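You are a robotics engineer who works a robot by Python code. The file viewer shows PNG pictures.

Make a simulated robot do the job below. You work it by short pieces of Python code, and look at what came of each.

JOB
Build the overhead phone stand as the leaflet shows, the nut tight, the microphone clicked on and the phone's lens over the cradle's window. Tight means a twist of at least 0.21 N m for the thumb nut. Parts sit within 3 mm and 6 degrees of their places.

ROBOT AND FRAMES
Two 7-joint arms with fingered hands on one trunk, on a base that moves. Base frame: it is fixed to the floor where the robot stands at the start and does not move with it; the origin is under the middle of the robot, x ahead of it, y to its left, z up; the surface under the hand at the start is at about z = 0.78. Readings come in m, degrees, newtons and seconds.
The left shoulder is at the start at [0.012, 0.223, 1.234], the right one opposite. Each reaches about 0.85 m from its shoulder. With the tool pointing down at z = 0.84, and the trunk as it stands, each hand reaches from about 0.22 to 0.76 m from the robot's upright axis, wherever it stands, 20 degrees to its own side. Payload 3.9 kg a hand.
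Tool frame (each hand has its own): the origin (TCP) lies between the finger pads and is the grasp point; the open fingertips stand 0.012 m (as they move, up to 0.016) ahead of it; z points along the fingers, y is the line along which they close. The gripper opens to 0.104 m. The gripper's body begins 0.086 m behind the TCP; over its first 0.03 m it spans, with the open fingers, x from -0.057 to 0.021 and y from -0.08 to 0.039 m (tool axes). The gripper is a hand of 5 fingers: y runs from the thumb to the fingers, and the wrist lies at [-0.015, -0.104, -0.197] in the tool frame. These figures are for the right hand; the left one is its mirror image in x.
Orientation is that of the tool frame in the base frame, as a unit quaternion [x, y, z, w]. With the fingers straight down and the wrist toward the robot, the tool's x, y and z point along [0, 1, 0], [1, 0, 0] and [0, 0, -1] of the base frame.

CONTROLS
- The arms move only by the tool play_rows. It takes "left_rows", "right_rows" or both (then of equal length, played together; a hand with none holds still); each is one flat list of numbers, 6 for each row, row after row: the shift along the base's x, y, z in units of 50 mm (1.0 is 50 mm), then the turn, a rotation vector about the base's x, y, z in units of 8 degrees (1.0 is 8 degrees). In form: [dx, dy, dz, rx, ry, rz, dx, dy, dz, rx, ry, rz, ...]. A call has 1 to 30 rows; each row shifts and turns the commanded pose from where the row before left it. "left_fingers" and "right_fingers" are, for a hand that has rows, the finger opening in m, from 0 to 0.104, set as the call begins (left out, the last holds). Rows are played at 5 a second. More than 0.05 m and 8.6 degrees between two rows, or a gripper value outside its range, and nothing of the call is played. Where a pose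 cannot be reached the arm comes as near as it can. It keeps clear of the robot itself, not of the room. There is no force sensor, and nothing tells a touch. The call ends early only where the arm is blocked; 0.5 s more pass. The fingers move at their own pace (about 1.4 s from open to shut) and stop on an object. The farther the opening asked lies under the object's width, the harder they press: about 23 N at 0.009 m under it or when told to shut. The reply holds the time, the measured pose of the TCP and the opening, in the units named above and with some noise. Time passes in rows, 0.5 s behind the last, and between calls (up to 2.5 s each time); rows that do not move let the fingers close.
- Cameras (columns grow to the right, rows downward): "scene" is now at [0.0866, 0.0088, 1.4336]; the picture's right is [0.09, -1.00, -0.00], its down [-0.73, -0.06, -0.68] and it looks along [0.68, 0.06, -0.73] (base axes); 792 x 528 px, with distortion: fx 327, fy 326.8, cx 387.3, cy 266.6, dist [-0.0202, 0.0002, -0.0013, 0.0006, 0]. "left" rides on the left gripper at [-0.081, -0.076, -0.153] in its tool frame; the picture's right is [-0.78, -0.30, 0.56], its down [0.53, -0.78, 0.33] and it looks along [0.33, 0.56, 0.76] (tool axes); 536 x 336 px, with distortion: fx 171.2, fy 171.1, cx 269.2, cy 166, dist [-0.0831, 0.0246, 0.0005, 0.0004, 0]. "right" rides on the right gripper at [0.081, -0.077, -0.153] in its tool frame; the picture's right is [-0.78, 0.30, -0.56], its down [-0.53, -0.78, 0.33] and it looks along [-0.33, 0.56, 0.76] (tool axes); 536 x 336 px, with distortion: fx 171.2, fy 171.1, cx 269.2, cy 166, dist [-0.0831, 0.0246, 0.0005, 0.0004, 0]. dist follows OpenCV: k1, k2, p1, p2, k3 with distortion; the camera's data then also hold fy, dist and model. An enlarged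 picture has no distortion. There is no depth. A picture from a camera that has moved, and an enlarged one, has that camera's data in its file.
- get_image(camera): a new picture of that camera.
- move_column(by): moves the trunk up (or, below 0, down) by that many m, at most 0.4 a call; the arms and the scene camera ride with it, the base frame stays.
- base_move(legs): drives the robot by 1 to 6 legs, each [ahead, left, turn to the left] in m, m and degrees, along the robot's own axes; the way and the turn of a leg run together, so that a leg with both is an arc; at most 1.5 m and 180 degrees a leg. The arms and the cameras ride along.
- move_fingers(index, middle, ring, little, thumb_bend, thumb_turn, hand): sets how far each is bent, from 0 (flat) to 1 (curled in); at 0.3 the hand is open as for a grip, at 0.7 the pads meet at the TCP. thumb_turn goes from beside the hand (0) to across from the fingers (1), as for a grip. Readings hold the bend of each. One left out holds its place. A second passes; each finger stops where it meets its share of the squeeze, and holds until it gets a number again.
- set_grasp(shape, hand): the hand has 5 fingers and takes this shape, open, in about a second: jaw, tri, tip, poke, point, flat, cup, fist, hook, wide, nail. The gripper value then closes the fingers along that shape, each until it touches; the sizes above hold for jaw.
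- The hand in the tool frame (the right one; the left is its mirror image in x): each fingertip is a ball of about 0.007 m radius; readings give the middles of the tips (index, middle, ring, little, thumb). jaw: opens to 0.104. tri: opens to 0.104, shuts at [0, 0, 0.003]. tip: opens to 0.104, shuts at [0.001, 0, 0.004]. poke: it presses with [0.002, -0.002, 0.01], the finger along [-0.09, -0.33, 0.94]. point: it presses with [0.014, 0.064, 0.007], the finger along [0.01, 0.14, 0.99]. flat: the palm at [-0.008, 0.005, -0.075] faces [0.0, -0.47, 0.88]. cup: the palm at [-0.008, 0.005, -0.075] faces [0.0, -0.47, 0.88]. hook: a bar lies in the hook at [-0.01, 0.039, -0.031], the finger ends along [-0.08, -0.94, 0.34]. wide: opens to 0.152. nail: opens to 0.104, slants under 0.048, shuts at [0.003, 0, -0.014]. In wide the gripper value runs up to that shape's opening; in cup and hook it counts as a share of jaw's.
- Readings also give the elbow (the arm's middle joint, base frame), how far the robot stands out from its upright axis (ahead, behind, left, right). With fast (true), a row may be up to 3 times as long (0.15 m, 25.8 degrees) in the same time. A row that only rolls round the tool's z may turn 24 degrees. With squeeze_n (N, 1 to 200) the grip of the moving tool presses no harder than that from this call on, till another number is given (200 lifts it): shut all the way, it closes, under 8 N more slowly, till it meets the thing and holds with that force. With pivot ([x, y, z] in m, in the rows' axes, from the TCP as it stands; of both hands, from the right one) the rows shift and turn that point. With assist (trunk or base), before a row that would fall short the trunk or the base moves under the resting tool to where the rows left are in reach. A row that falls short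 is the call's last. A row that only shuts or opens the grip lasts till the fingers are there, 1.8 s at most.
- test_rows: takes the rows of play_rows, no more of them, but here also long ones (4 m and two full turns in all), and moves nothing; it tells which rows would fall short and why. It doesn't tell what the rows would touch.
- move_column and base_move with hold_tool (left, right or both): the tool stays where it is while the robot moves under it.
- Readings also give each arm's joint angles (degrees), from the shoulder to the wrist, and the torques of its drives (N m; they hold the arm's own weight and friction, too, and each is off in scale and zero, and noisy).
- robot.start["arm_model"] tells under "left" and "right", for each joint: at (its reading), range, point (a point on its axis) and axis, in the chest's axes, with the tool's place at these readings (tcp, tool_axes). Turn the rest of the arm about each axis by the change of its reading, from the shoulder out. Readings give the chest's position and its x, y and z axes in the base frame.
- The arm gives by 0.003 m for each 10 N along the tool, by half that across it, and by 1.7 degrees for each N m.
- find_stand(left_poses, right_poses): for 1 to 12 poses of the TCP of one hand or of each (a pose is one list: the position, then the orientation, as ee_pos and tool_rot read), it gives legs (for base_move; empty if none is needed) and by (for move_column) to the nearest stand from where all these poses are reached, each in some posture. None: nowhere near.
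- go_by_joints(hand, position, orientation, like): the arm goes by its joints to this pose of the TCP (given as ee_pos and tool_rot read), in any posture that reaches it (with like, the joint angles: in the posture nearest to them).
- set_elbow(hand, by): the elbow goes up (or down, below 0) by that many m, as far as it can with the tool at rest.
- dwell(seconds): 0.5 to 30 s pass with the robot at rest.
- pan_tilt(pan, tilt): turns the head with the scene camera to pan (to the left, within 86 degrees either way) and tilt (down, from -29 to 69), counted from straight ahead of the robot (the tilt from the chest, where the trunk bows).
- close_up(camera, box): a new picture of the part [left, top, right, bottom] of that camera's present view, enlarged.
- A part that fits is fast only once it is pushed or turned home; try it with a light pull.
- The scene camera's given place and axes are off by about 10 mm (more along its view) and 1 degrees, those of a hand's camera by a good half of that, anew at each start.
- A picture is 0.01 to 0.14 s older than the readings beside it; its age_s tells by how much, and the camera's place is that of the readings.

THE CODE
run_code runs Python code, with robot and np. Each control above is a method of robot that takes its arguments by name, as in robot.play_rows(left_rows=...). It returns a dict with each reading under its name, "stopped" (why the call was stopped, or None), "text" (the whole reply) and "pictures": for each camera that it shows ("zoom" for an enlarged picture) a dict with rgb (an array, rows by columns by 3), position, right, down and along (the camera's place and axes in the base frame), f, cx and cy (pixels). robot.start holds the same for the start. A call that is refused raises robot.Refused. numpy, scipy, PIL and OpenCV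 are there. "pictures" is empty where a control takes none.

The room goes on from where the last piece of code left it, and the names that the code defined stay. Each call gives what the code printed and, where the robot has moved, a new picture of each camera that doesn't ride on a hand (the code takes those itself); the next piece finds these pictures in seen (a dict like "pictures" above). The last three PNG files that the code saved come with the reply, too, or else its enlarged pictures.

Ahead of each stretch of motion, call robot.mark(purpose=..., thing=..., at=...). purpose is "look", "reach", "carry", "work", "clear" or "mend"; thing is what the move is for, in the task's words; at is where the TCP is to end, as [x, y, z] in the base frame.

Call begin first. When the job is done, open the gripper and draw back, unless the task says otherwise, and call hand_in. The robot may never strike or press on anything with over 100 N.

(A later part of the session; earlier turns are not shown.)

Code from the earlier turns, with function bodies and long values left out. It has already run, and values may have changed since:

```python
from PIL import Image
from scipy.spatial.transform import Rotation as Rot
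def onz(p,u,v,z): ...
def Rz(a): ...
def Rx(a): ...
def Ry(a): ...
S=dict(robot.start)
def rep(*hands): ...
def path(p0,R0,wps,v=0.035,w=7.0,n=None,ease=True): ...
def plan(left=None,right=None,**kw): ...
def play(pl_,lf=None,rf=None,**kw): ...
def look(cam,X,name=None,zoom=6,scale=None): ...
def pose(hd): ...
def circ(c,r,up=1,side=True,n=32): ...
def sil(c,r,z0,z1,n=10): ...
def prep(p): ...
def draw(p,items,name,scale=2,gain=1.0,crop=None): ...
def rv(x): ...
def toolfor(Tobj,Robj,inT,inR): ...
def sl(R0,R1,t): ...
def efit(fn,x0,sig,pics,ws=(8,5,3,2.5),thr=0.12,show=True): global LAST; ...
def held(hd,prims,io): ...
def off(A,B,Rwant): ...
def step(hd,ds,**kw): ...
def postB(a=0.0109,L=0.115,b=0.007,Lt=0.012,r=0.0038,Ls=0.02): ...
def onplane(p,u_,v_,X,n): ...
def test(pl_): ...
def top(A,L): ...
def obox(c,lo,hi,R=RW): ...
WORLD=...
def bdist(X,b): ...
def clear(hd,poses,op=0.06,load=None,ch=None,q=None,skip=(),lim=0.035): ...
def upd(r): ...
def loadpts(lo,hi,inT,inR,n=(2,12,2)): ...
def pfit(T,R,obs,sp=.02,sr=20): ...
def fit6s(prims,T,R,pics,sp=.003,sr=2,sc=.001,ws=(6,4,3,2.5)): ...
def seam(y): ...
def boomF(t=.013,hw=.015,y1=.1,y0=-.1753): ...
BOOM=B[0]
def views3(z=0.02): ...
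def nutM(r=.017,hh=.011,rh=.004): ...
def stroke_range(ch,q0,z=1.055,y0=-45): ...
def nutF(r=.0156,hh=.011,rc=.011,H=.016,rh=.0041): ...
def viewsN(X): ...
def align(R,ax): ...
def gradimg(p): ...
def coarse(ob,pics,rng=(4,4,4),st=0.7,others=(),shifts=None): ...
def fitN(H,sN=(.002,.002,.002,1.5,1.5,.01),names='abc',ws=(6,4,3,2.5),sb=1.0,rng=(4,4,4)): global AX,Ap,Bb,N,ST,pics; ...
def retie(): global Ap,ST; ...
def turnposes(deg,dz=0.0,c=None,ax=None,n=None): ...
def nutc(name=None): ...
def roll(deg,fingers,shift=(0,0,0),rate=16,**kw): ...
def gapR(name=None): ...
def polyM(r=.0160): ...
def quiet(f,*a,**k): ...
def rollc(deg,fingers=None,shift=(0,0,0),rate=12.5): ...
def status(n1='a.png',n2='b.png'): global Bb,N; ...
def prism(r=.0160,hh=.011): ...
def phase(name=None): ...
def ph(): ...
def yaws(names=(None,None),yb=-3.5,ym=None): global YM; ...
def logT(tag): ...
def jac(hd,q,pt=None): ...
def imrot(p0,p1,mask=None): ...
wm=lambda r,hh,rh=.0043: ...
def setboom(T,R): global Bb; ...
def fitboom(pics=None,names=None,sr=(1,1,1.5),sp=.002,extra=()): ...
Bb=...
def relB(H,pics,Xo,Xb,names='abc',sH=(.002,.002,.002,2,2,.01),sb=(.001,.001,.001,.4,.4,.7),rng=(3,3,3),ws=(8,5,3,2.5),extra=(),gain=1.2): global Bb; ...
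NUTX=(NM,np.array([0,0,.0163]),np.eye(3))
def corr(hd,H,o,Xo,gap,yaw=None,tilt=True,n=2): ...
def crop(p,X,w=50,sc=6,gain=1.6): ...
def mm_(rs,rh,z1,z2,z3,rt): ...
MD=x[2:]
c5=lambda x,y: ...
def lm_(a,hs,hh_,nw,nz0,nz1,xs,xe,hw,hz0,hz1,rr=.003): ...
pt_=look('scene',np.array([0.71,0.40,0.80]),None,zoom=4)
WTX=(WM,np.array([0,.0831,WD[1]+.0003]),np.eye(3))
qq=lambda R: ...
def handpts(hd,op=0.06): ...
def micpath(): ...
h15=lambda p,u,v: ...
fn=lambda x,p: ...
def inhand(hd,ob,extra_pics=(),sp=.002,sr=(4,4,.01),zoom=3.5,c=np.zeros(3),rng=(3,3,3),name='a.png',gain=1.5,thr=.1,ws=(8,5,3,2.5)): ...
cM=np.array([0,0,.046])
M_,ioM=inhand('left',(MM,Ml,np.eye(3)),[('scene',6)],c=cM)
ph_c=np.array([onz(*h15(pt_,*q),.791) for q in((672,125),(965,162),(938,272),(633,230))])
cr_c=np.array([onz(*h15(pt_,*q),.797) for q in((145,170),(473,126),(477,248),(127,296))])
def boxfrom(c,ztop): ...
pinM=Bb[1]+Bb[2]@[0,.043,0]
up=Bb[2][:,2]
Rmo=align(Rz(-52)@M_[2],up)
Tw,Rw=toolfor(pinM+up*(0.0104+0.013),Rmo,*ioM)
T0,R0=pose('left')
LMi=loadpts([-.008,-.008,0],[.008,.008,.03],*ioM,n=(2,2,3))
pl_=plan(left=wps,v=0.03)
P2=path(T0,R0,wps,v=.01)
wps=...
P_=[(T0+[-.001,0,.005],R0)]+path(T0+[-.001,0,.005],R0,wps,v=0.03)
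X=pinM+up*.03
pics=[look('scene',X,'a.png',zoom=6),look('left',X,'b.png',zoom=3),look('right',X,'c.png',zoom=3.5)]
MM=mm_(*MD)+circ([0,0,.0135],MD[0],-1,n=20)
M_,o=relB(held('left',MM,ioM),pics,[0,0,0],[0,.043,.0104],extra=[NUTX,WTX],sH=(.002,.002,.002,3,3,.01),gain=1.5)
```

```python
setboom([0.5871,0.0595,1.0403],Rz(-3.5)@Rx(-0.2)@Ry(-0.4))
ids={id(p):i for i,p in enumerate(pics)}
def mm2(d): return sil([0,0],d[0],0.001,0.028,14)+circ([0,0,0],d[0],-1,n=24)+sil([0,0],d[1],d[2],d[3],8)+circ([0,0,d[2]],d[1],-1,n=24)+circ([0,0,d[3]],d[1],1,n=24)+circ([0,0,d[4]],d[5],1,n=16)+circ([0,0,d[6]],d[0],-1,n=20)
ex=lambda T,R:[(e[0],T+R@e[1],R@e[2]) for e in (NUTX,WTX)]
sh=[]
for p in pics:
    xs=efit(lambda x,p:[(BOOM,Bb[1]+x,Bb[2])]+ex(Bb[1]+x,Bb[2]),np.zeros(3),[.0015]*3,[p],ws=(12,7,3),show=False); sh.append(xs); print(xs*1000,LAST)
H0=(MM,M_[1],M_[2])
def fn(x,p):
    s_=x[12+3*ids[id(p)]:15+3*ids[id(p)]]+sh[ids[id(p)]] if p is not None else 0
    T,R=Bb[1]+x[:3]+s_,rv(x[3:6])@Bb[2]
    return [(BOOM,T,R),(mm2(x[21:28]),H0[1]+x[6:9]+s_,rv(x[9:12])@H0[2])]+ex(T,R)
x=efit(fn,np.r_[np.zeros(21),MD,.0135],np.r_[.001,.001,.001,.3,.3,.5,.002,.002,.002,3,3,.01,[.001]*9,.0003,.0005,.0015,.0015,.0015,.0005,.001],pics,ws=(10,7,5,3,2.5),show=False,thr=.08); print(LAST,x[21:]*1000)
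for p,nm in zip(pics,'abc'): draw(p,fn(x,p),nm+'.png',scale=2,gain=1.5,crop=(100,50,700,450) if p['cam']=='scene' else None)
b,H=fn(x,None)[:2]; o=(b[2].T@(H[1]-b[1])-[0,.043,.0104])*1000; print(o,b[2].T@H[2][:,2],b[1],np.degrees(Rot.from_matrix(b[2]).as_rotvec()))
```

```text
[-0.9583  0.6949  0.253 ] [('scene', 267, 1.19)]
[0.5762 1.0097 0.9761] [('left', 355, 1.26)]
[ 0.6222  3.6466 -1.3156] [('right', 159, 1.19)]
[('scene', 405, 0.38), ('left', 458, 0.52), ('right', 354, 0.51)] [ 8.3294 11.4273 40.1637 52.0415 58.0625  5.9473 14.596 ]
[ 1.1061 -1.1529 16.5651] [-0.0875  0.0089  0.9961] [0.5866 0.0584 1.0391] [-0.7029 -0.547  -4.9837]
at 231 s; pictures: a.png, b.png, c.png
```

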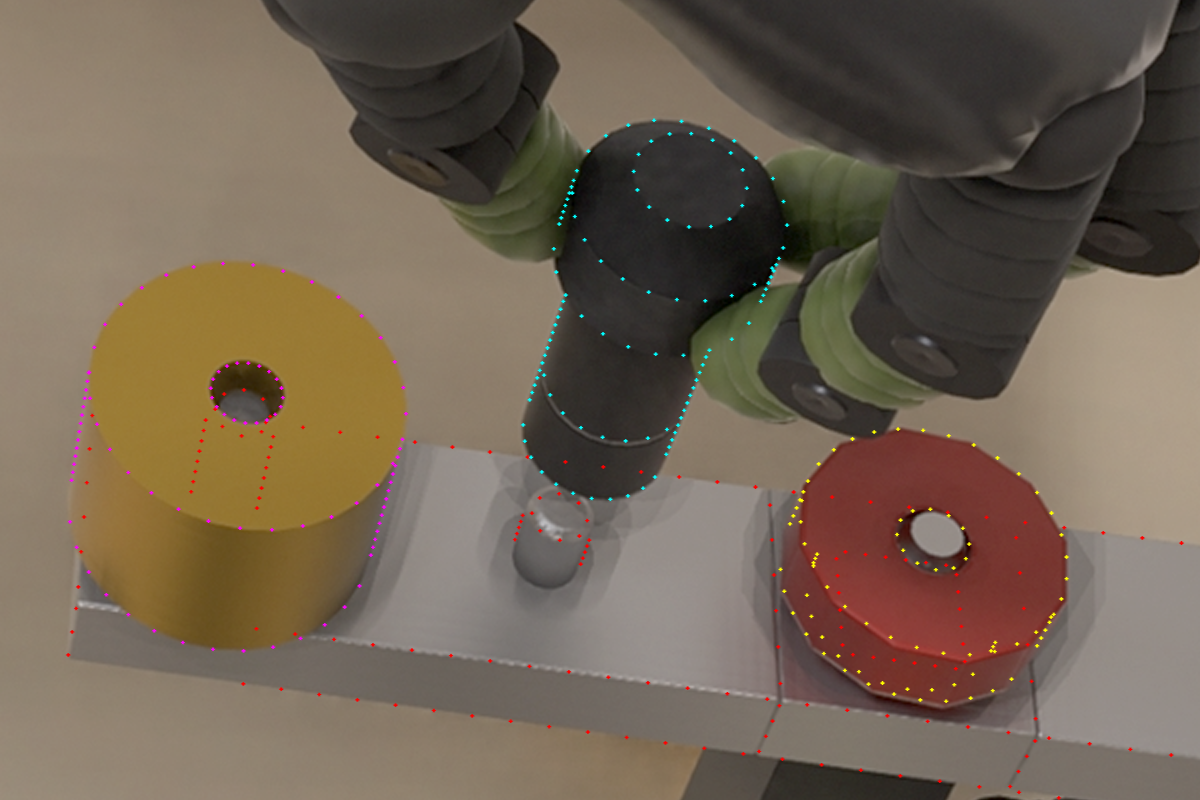

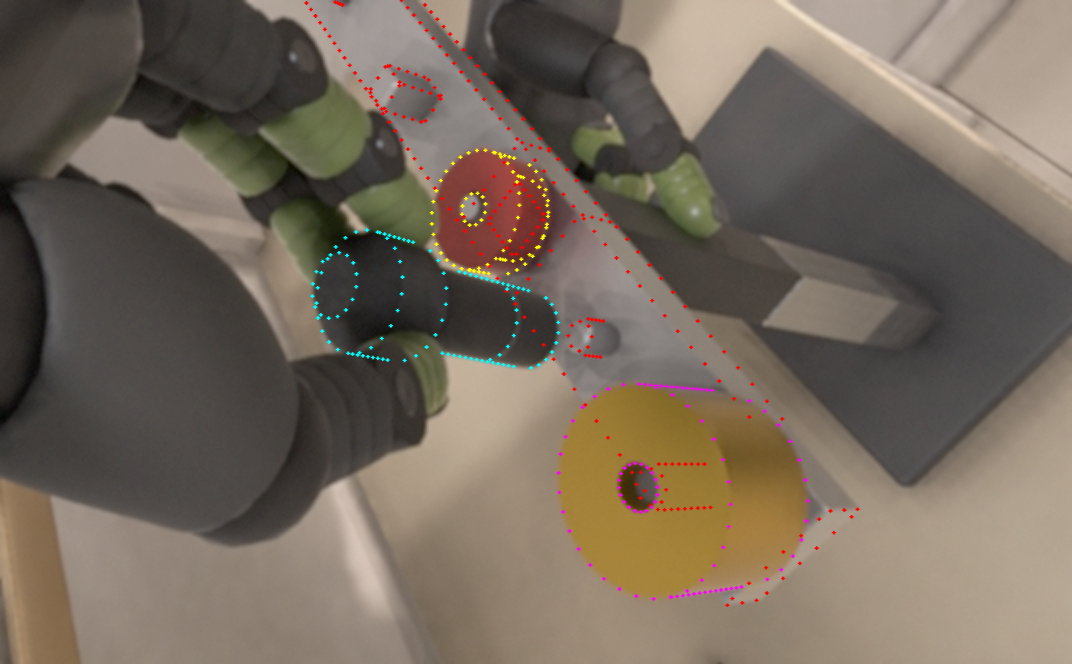

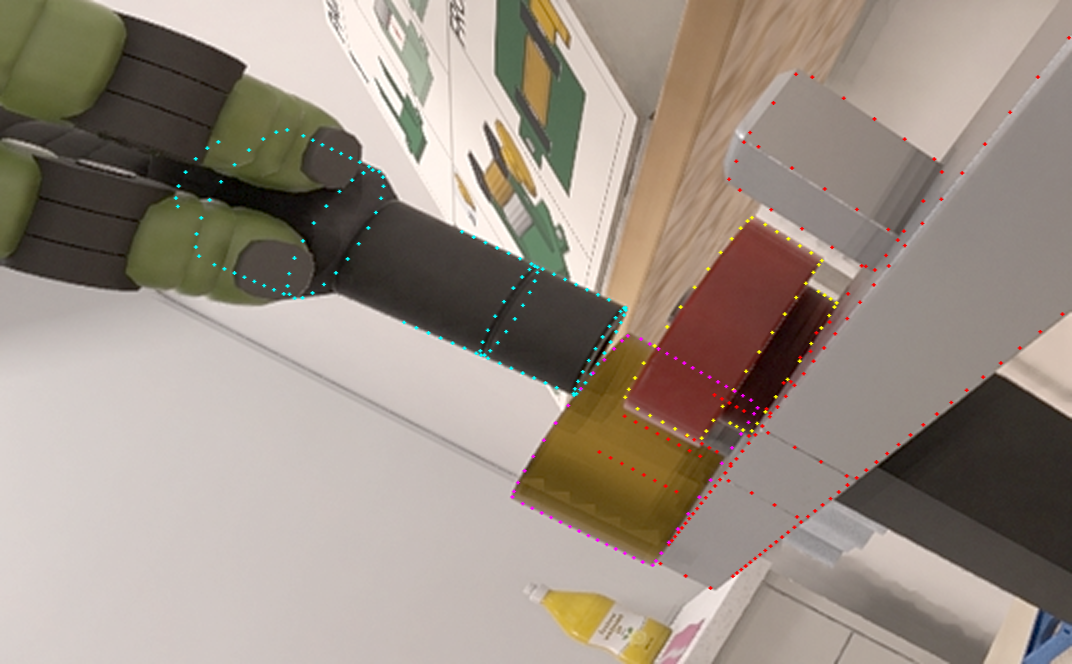

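```python
MD2=x[21:28]; MM=mm2(MD2); setboom(b[1],b[2]); M_=(MM,H[1],H[2]); Th,Rh=pose('left'); print('up in tool',Rh.T@M_[2][:,2])
def viewsM(X): return [look('scene',X,None,zoom=6),look('left',X,None,zoom=3),look('right',X,None,zoom=3.5)]
M_=corr('left',M_,o,[0,0,0],2.5)
pinM=Bb[1]+Bb[2]@[0,.043,0]; pics=viewsM(pinM+[0,0,.025])
M_,o=relB(M_,pics,[0,0,0],[0,.043,.0104],extra=[NUTX,WTX],sH=(.002,.002,.002,3,3,.01),gain=1.5,ws=(10,7,5,3,2.5)); Th,Rh=pose('left'); print('up in tool',Rh.T@M_[2][:,2])
```

```text
up in tool [ 0.1785  0.074  -0.9812]
move [  3.32   0.27 -13.83] [ 0.94  4.95 -0.05]
coarse [-0.9  0.5 -0.9]
[('scene', 382, 0.4), ('left', 422, 0.5), ('right', 319, 0.57)] shifts [[-0.3, 1.4, -0.5], [1.2, 0.5, 0.8], [-0.9, 0.7, -2.0]]
boom [0.5866 0.0584 1.0391] yaw -5.04 up [-0.0091  0.0134  0.9999]
offset (boom axes) mm [-0.81  0.09  1.63] obj up in boom [-0.002  0.     1.   ]
up in tool [ 0.1706  0.0719 -0.9827]
at 232 s; pictures: scene, a.png, b.png, c.png
```

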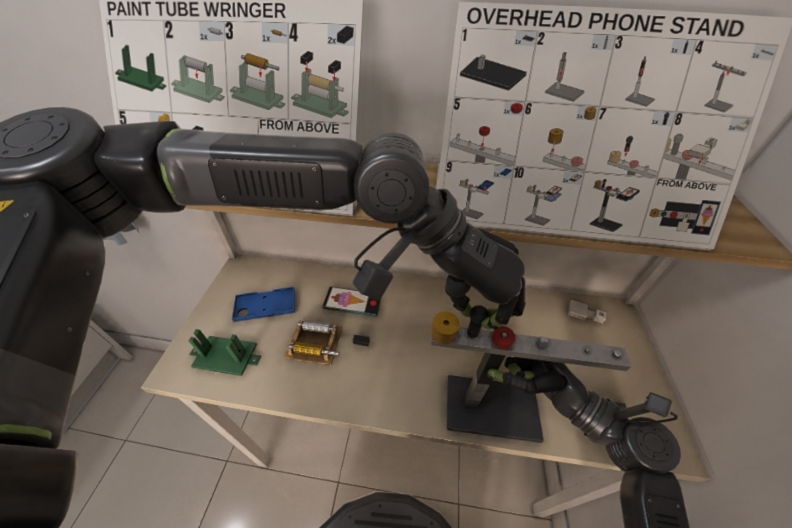

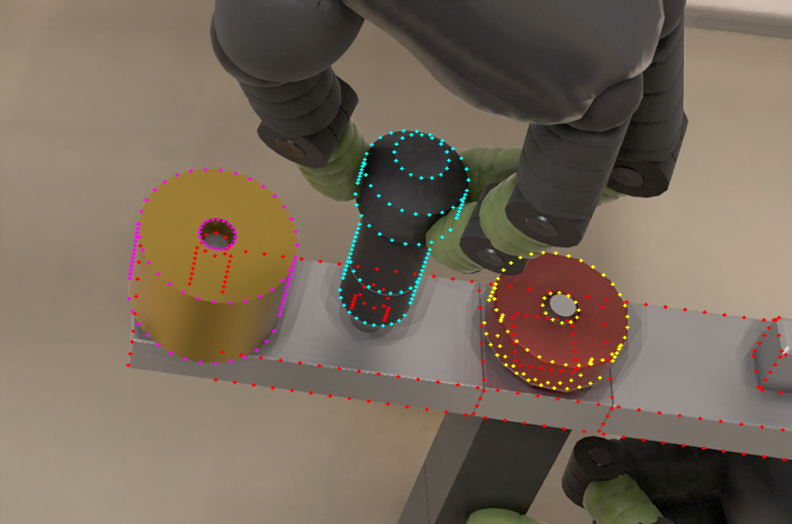

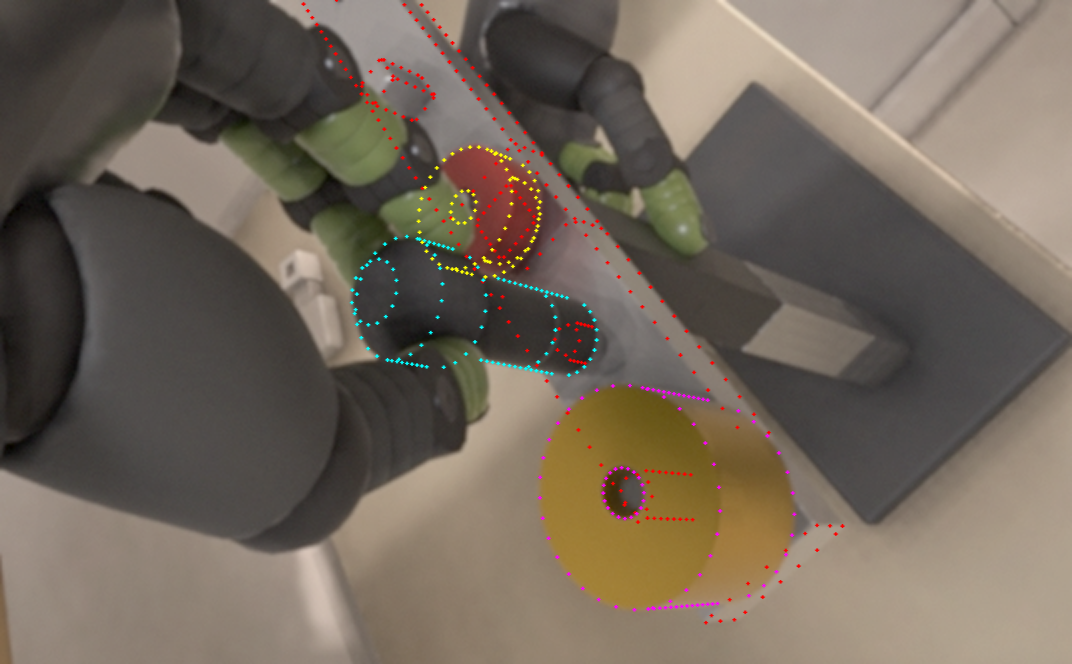

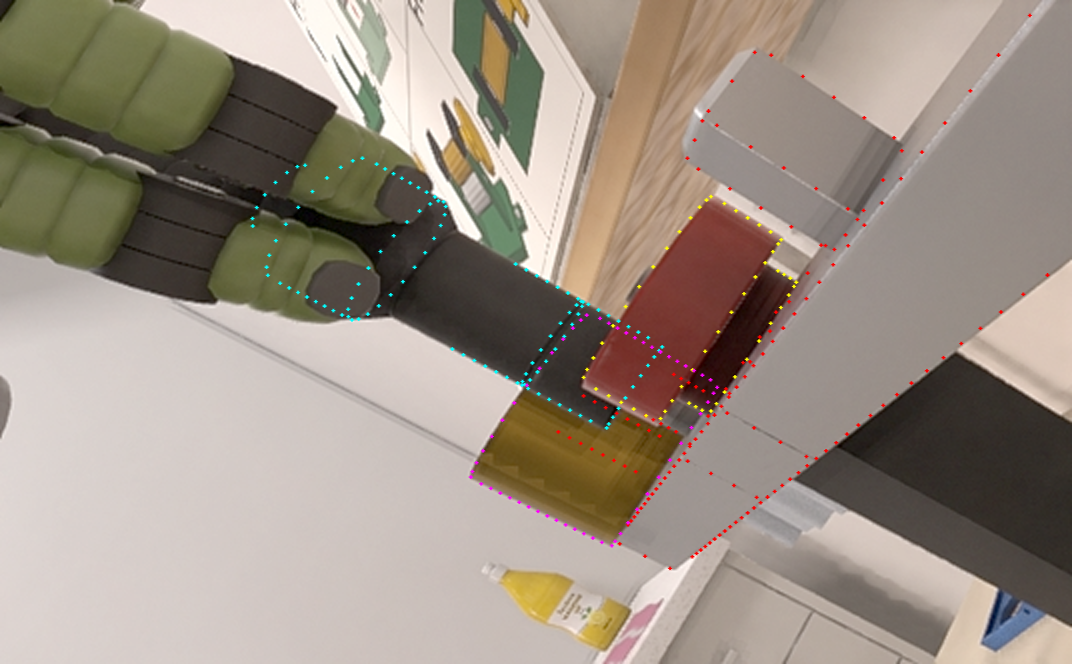

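```python
step('left',[(0.5,-0.1,-1.5),(0,0,-2.2),(0,0,-2.3)]); M_=(MM,M_[1]+[.0007,0,-.006],M_[2]); pics=viewsM(pinM+[0,0,.022])
M_,o=relB(M_,pics,[0,0,0],[0,.043,0],extra=[NUTX,WTX],sH=(.002,.002,.002,3,3,.01),gain=1.5,ws=(10,7,5,3,2.5),rng=(2,2,4)); Th,Rh=pose('left'); print('up in tool',Rh.T@M_[2][:,2],'head',Rh.T@(M_[1]+M_[2]@cM-Th)*1000,S['left_joint torques'],S['left_ee_pos'])
```

```text
coarse [ 0.1 -0.6  0.2]
[('scene', 379, 0.4), ('left', 423, 0.54), ('right', 324, 0.62)] shifts [[-0.0, 1.1, -0.6], [2.2, 0.8, -0.2], [-0.9, 0.3, -2.1]]
boom [0.5865 0.0584 1.0392] yaw -5.03 up [-0.0081  0.013   0.9999]
offset (boom axes) mm [ 0.2  -0.5   5.63] obj up in boom [ 0.0001 -0.0048  1.    ]
up in tool [ 0.1762  0.0744 -0.9815] head [-1.0685  0.0641  1.7636] [14.86, -1.11, 7.62, -1.71, 0.17, 1.03, -0.1] [0.5879, 0.1037, 1.092]
at 233 s; pictures: scene, a.png, b.png, c.png
```

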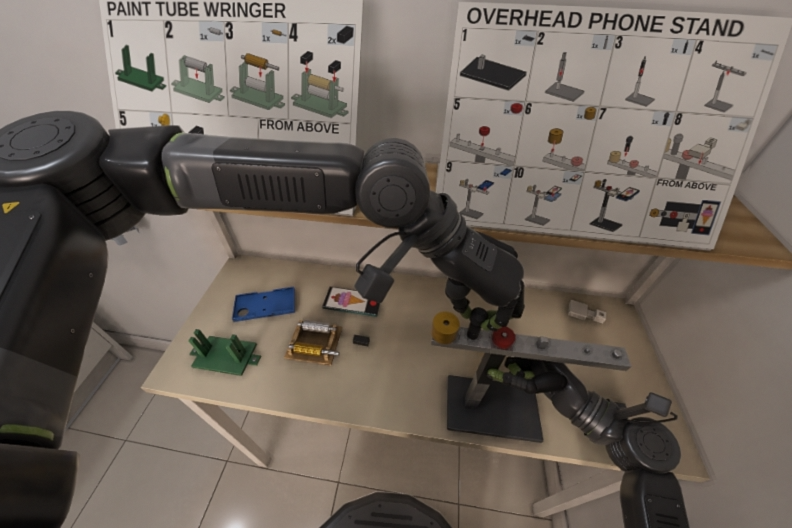

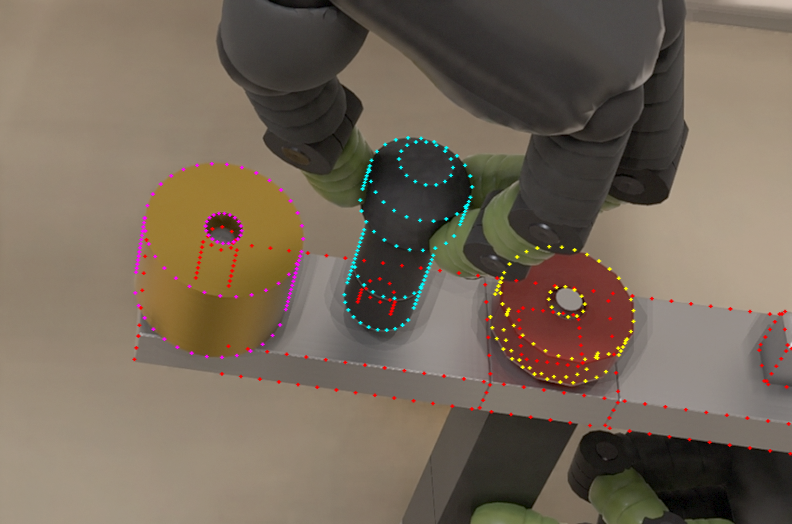

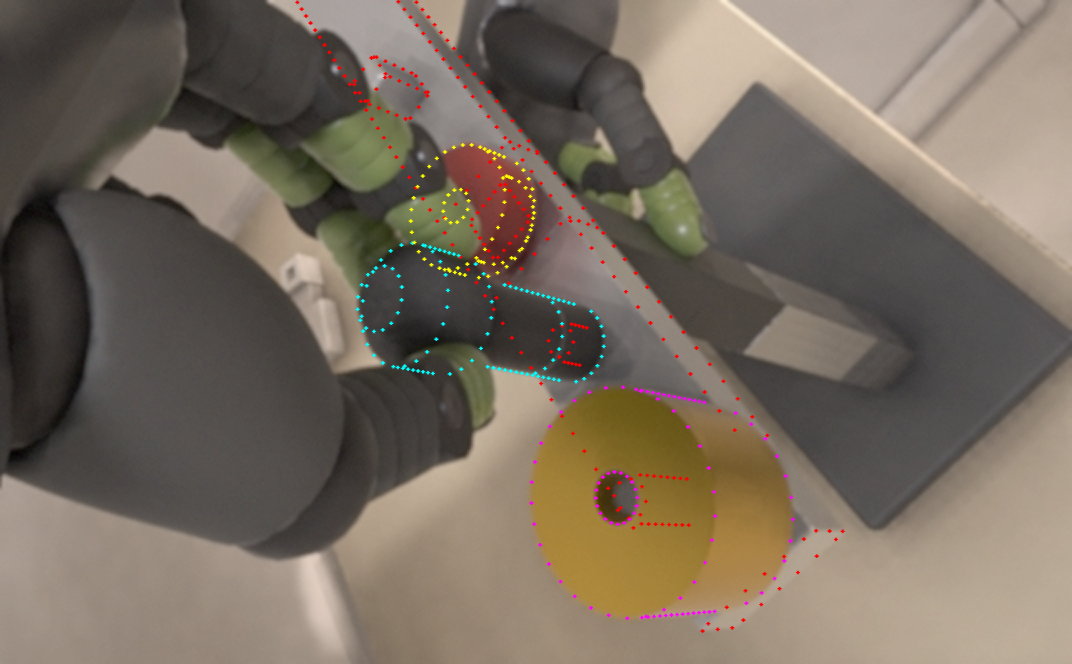

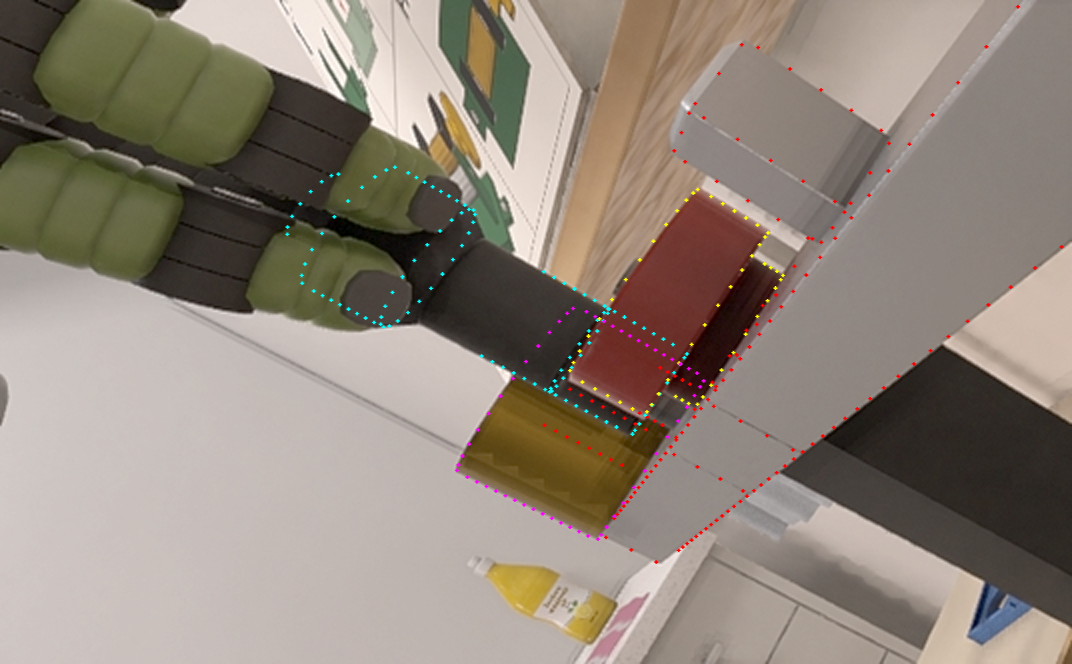

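```python
robot.mark(purpose='work',thing='microphone',at=[0.588,0.104,1.084])
step('left',[(0,0.3,-3),(0,0,-3),(0,0,-3)],squeeze_n=200); M_=(MM,M_[1]+[0,0,-.004],M_[2])
def stM(rng=(2,2,4)):
    global M_,o,pics
    pics=[look('scene',pinM+[0,0,.018],None,zoom=6),look('left',pinM+[0,0,.018],None,zoom=3),look('right',pinM+[0,0,.015],None,zoom=4.5)]
    M_,o=relB(M_,pics,[0,0,0],[0,.043,0],extra=[NUTX,WTX],sH=(.002,.002,.002,3,3,.01),gain=1.6,ws=(10,7,5,3,2.5),rng=rng); Th,Rh=pose('left'); print('up in tool',Rh.T@M_[2][:,2],'head',Rh.T@(M_[1]+M_[2]@cM-Th)*1000,S['left_joint torques'],S['left_ee_pos'],S['left_fingertips'])
stM()
```

```text
coarse [ 0.1  0.8 -1.9]
[('scene', 361, 0.42), ('left', 392, 0.53), ('right', 278, 0.65)] shifts [[-0.1, 1.7, -0.5], [0.9, 0.9, 0.4], [-0.8, 1.0, -2.3]]
boom [0.5865 0.0583 1.0392] yaw -5.11 up [-0.007   0.0143  0.9999]
offset (boom axes) mm [-0.67  0.26 -0.39] obj up in boom [ 0.0092 -0.0108  0.9999]
up in tool [ 0.1886  0.079  -0.9789] head [ 0.3267 -0.5335  2.9111] [12.86, -0.47, 5.84, -0.63, 0.0, 0.6, -0.1] [0.5874, 0.104, 1.0868] [[-0.0074, 0.0116, 0.0039], [0.0076, 0.0121, 0.0043], [0.0247, -0.0036, -0.0646], [0.0368, -0.0064, -0.07], [0.001, -0.0169, 0.003]]
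at 234 s; pictures: scene, a.png, b.png, c.png
```

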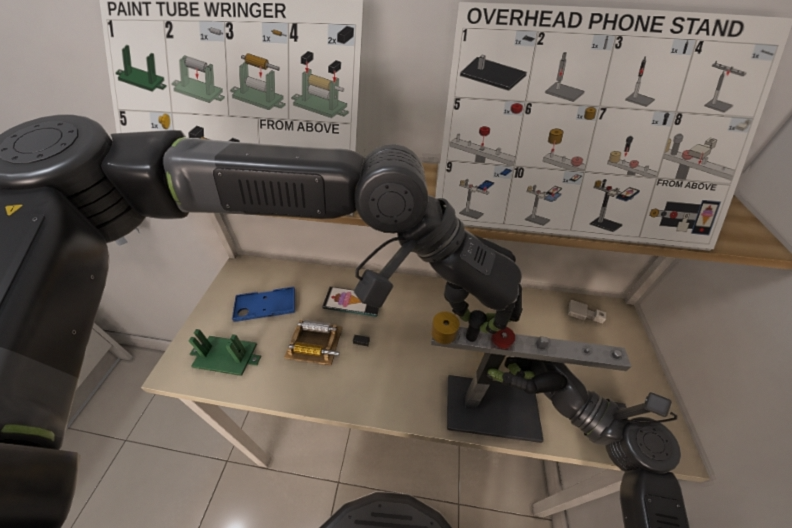

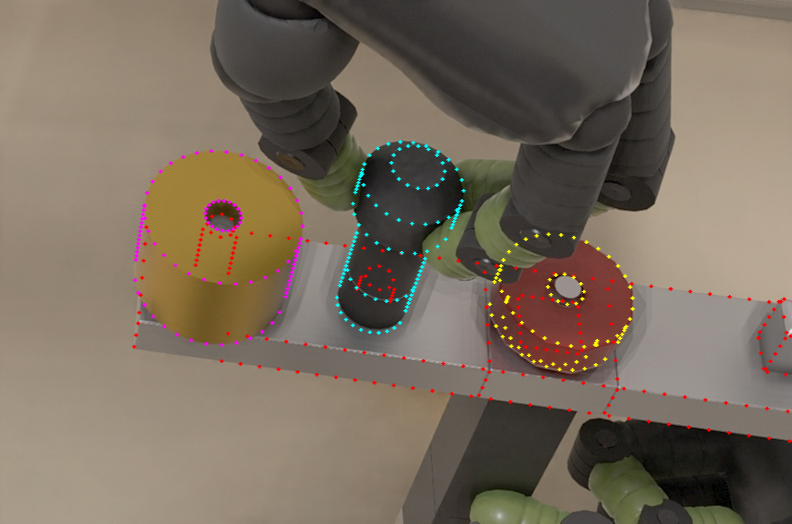

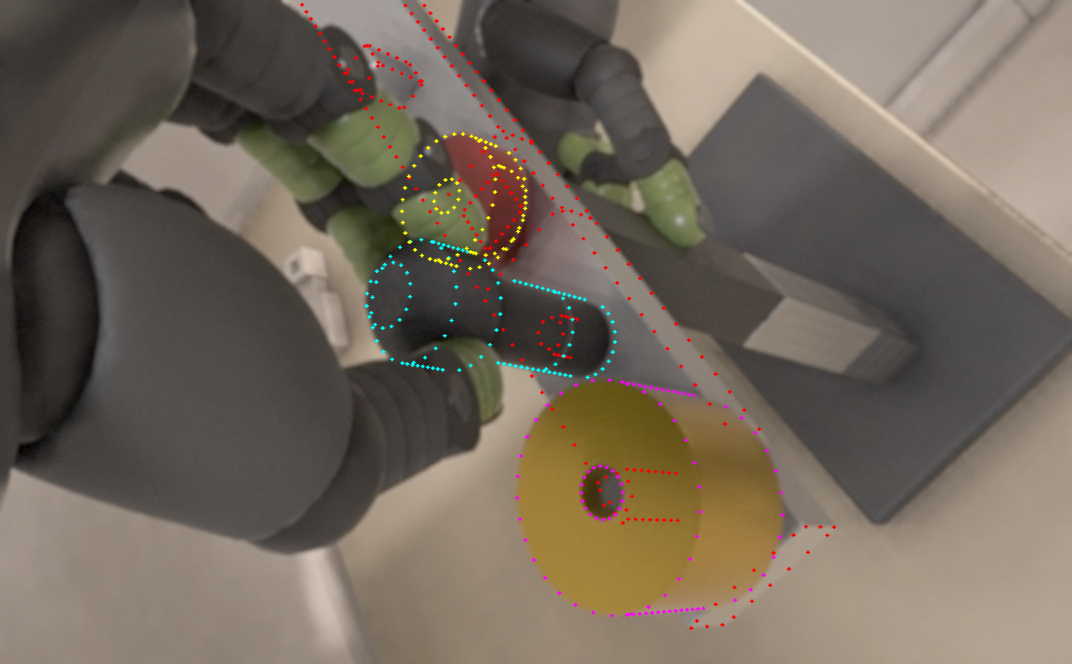

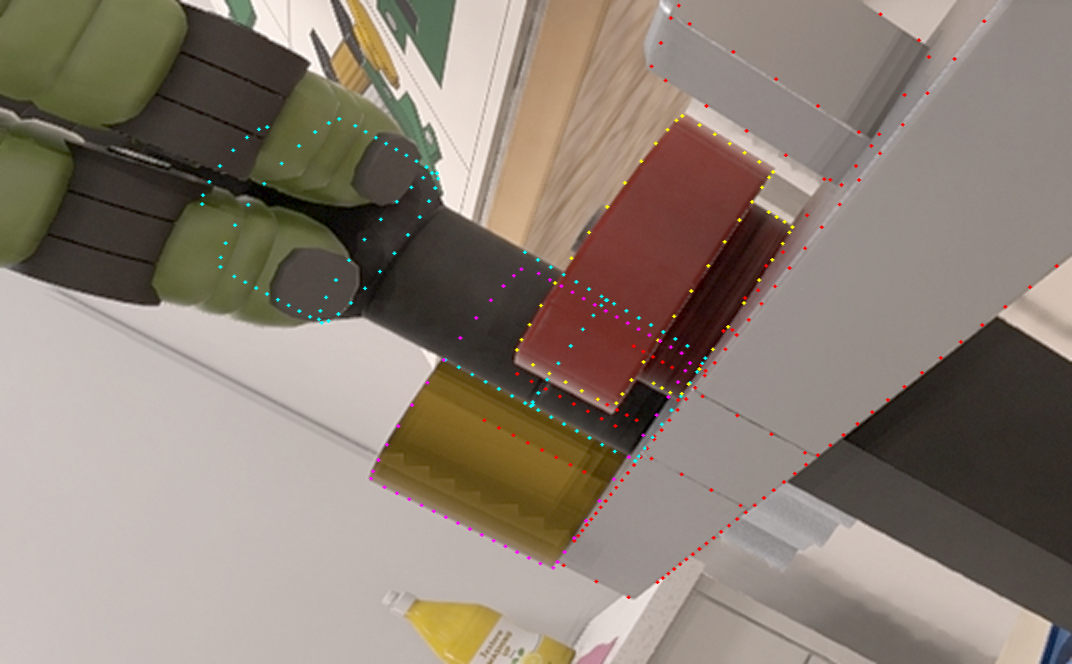

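```python
def footpics(tag):
    pr=look('right',pinM+[0,0,.006],None,zoom=6); pl=look('left',pinM+[0,0,.006],None,zoom=6); ps=look('scene',pinM+[0,0,.006],None,zoom=6)
    F[tag]=(pr,pl,ps); return np.hstack([crop(pr,pinM+[0,0,.006],65,4,2.0),crop(pl,pinM+[0,0,.006],65,4,2.0),crop(ps,pinM+[0,0,.006],65,4,2.0)])
F={}; FI={}; FI['press']=footpics('press'); Image.fromarray(FI['press']).save('a.png')
```

```text
at 234 s; pictures: a.png
```

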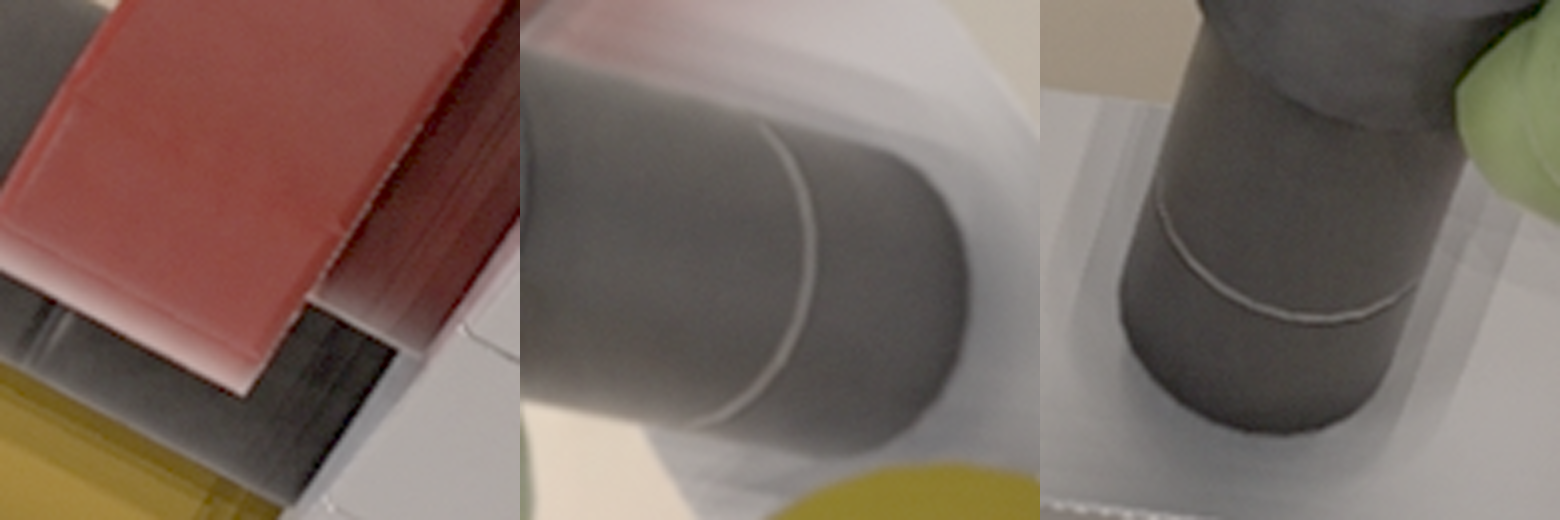

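```python
step('left',[(0,0,-2.5)]); FI['press2']=footpics('press2'); print(S['left_ee_pos'],S['left_joint torques'],S['right_ee_pos'],S['right_joint torques'])
step('left',[(0,0,4),(0,0,4)]); FI['pull']=footpics('pull'); print(S['left_ee_pos'],S['left_joint torques'],S['right_ee_pos'],S['right_joint torques'],S['left_fingertips'])
Image.fromarray(np.vstack([FI['press2'],FI['pull']])).save('a.png')
```

```text
[0.5872, 0.1045, 1.0863] [11.6, -0.47, 3.52, -0.57, -0.02, -0.05, -0.11] [0.5913, 0.0527, 0.9661] [3.71, 2.56, 1.33, 9.49, 1.26, -0.37, -0.31]
[0.5877, 0.1031, 1.0882] [15.62, 0.79, 9.42, -1.37, 0.37, 1.06, -0.08] [0.5917, 0.0524, 0.9661] [3.36, 4.22, 2.27, 9.46, 0.99, -0.06, -0.29] [[-0.0074, 0.0116, 0.0039], [0.0076, 0.0131, 0.0036], [0.0247, -0.0036, -0.0646], [0.0368, -0.0064, -0.07], [0.001, -0.0169, 0.003]]
at 235 s; pictures: scene, a.png
```

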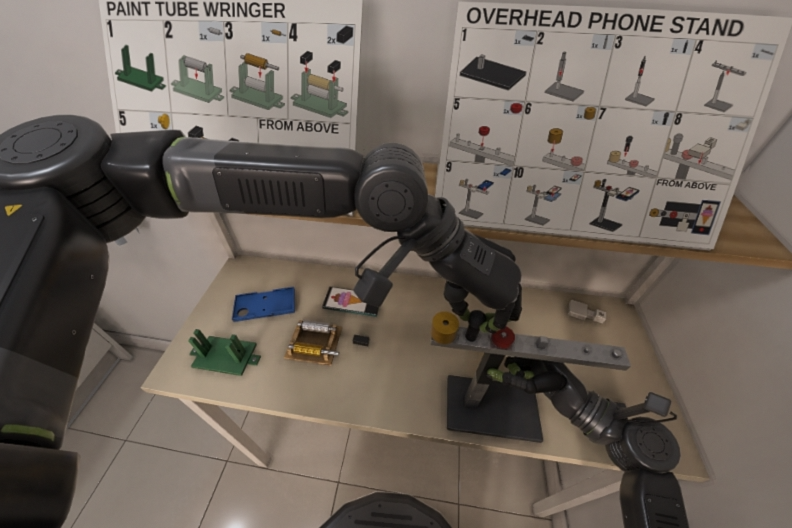

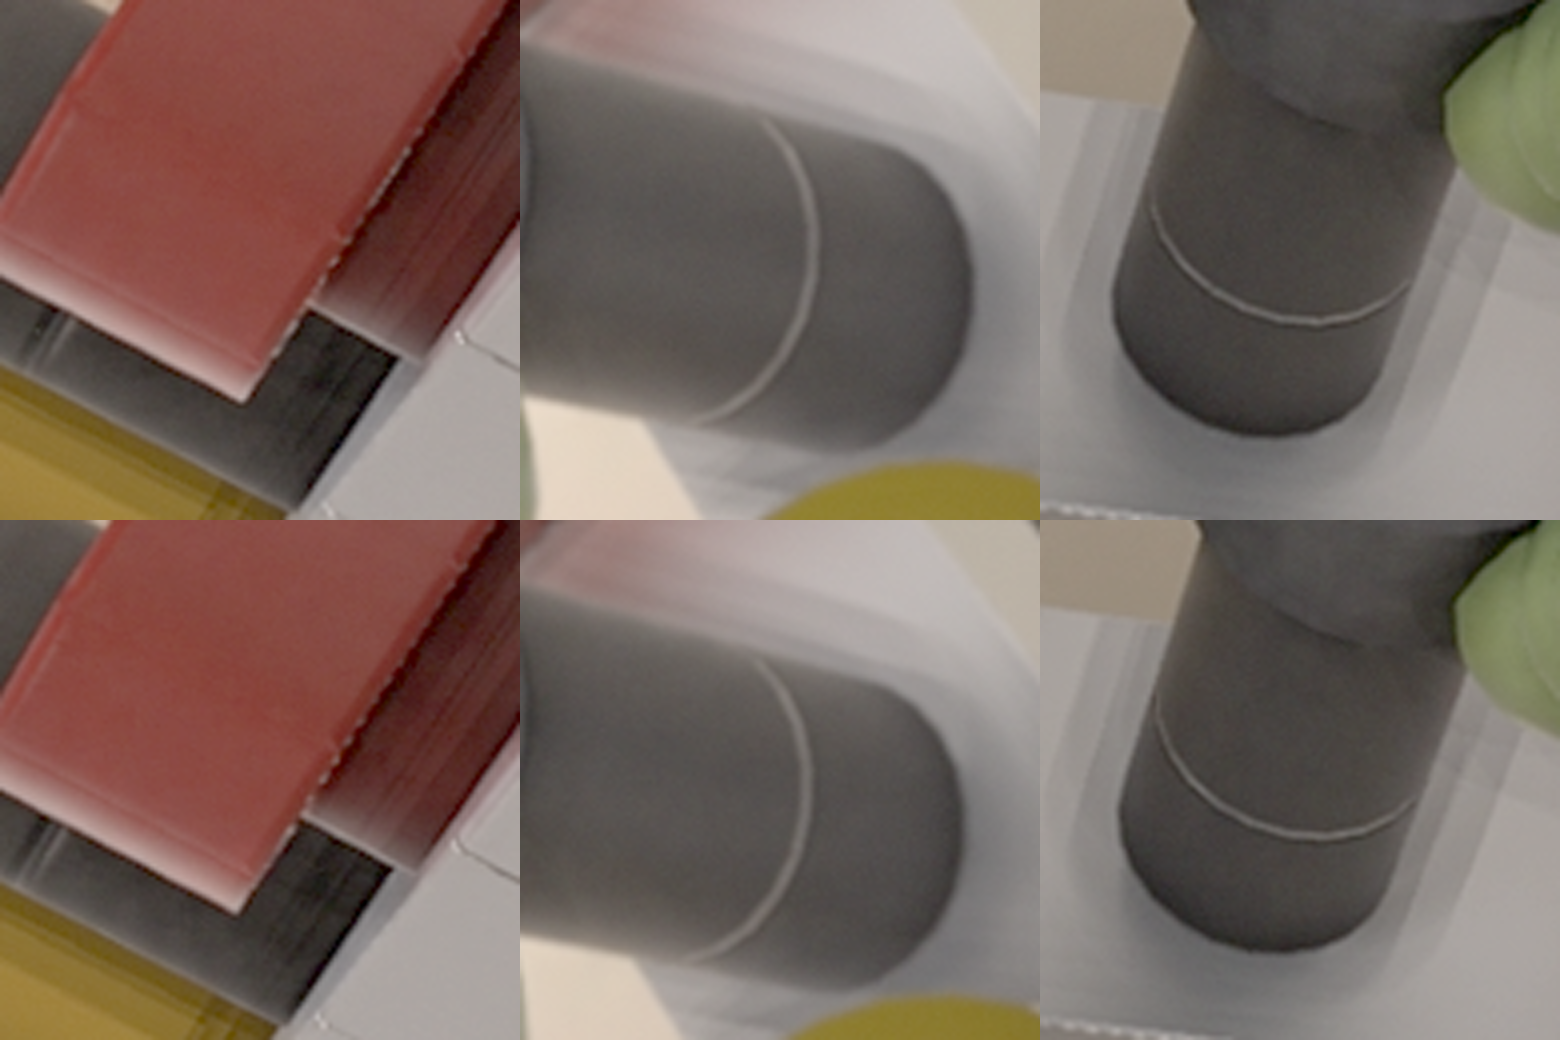

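```python
step('left',[(0,0,2.5)]); FI['pull2']=footpics('pull2'); print(S['left_ee_pos'],S['left_joint torques'],S['right_ee_pos'],S['right_joint torques'],S['left_fingertips'])
Image.fromarray(np.vstack([FI['pull'],FI['pull2']])).save('a.png')
q=np.array(S['left_joint angles']); J,Rt=jac('left',q); print(J[:,2])
```

```text
[0.5896, 0.1041, 1.0919] [15.58, 0.22, 7.91, -1.47, 0.22, 0.78, -0.16] [0.5916, 0.0524, 0.9661] [3.46, 3.23, 2.01, 9.76, 1.09, -0.2, -0.3] [[-0.0074, 0.0116, 0.0039], [0.0078, 0.012, 0.0036], [0.0247, -0.0036, -0.0646], [0.0368, -0.0064, -0.07], [0.001, -0.0169, 0.003]]
[ 0.3254  0.0596  0.4117 -0.0708  0.0232  0.1179  0.0028]
at 236 s; pictures: scene, a.png
```

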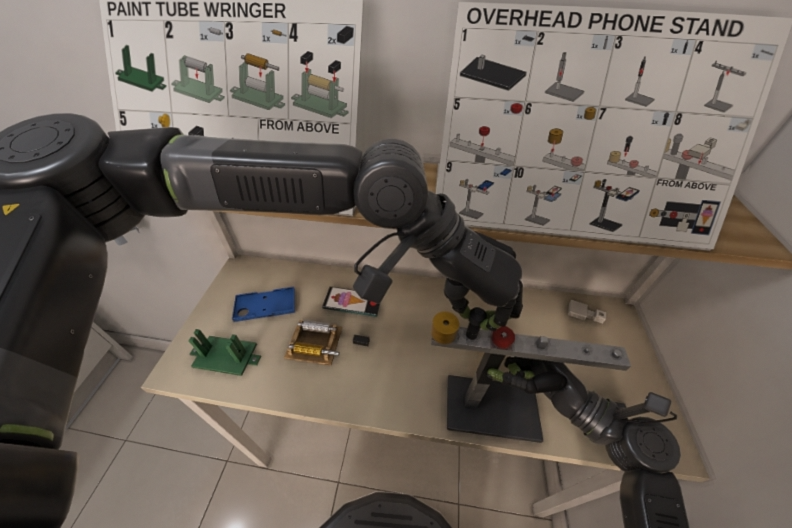

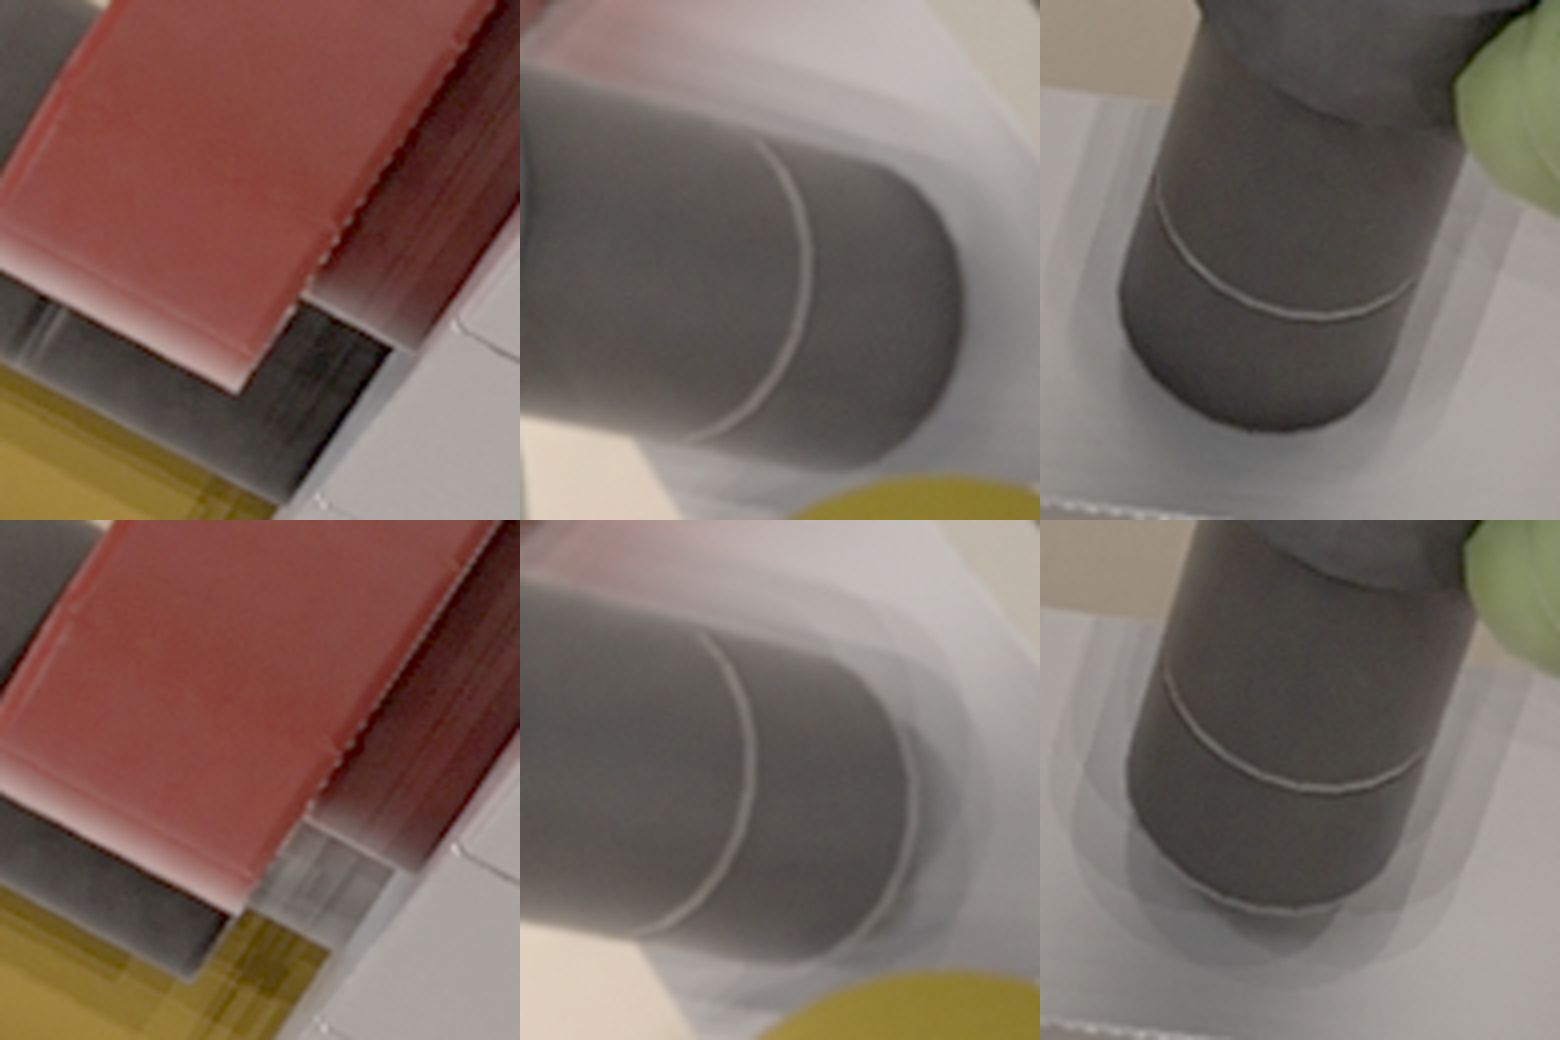

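```python
robot.mark(purpose='work',thing='microphone',at=[0.589,0.104,1.1])
step('left',[(0,0,4),(0,0,4.5)]); M_=(MM,M_[1]+[0.0005,0,.0143],M_[2]); pics=viewsM(pinM+[0,0,.025])
M_,o=relB(M_,pics,[0,0,0],[0,.043,0],extra=[NUTX,WTX],sH=(.002,.002,.002,3,3,.01),gain=1.5,ws=(10,7,5,3,2.5),rng=(2,2,3)); Th,Rh=pose('left'); print('up in tool',Rh.T@M_[2][:,2],'head',Rh.T@(M_[1]+M_[2]@cM-Th)*1000,S['left_joint torques'],S['left_ee_pos'])
```

```text
coarse [ 0.1 -0.6 -0.9]
[('scene', 383, 0.4), ('left', 416, 0.54), ('right', 324, 0.53)] shifts [[-0.4, 1.2, -0.9], [3.1, -0.0, 1.3], [-1.8, 0.1, -1.9]]
boom [0.5873 0.0583 1.0391] yaw -4.91 up [-0.0062  0.0144  0.9999]
offset (boom axes) mm [-0.23 -0.71 14.04] obj up in boom [-0.0071 -0.0028  1.    ]
up in tool [ 0.1715  0.0728 -0.9825] head [-2.436  -0.6413  2.7297] [14.96, -0.12, 7.69, -1.37, 0.28, 0.78, -0.08] [0.5891, 0.1034, 1.0997]
at 236 s; pictures: scene, a.png, b.png, c.png
```

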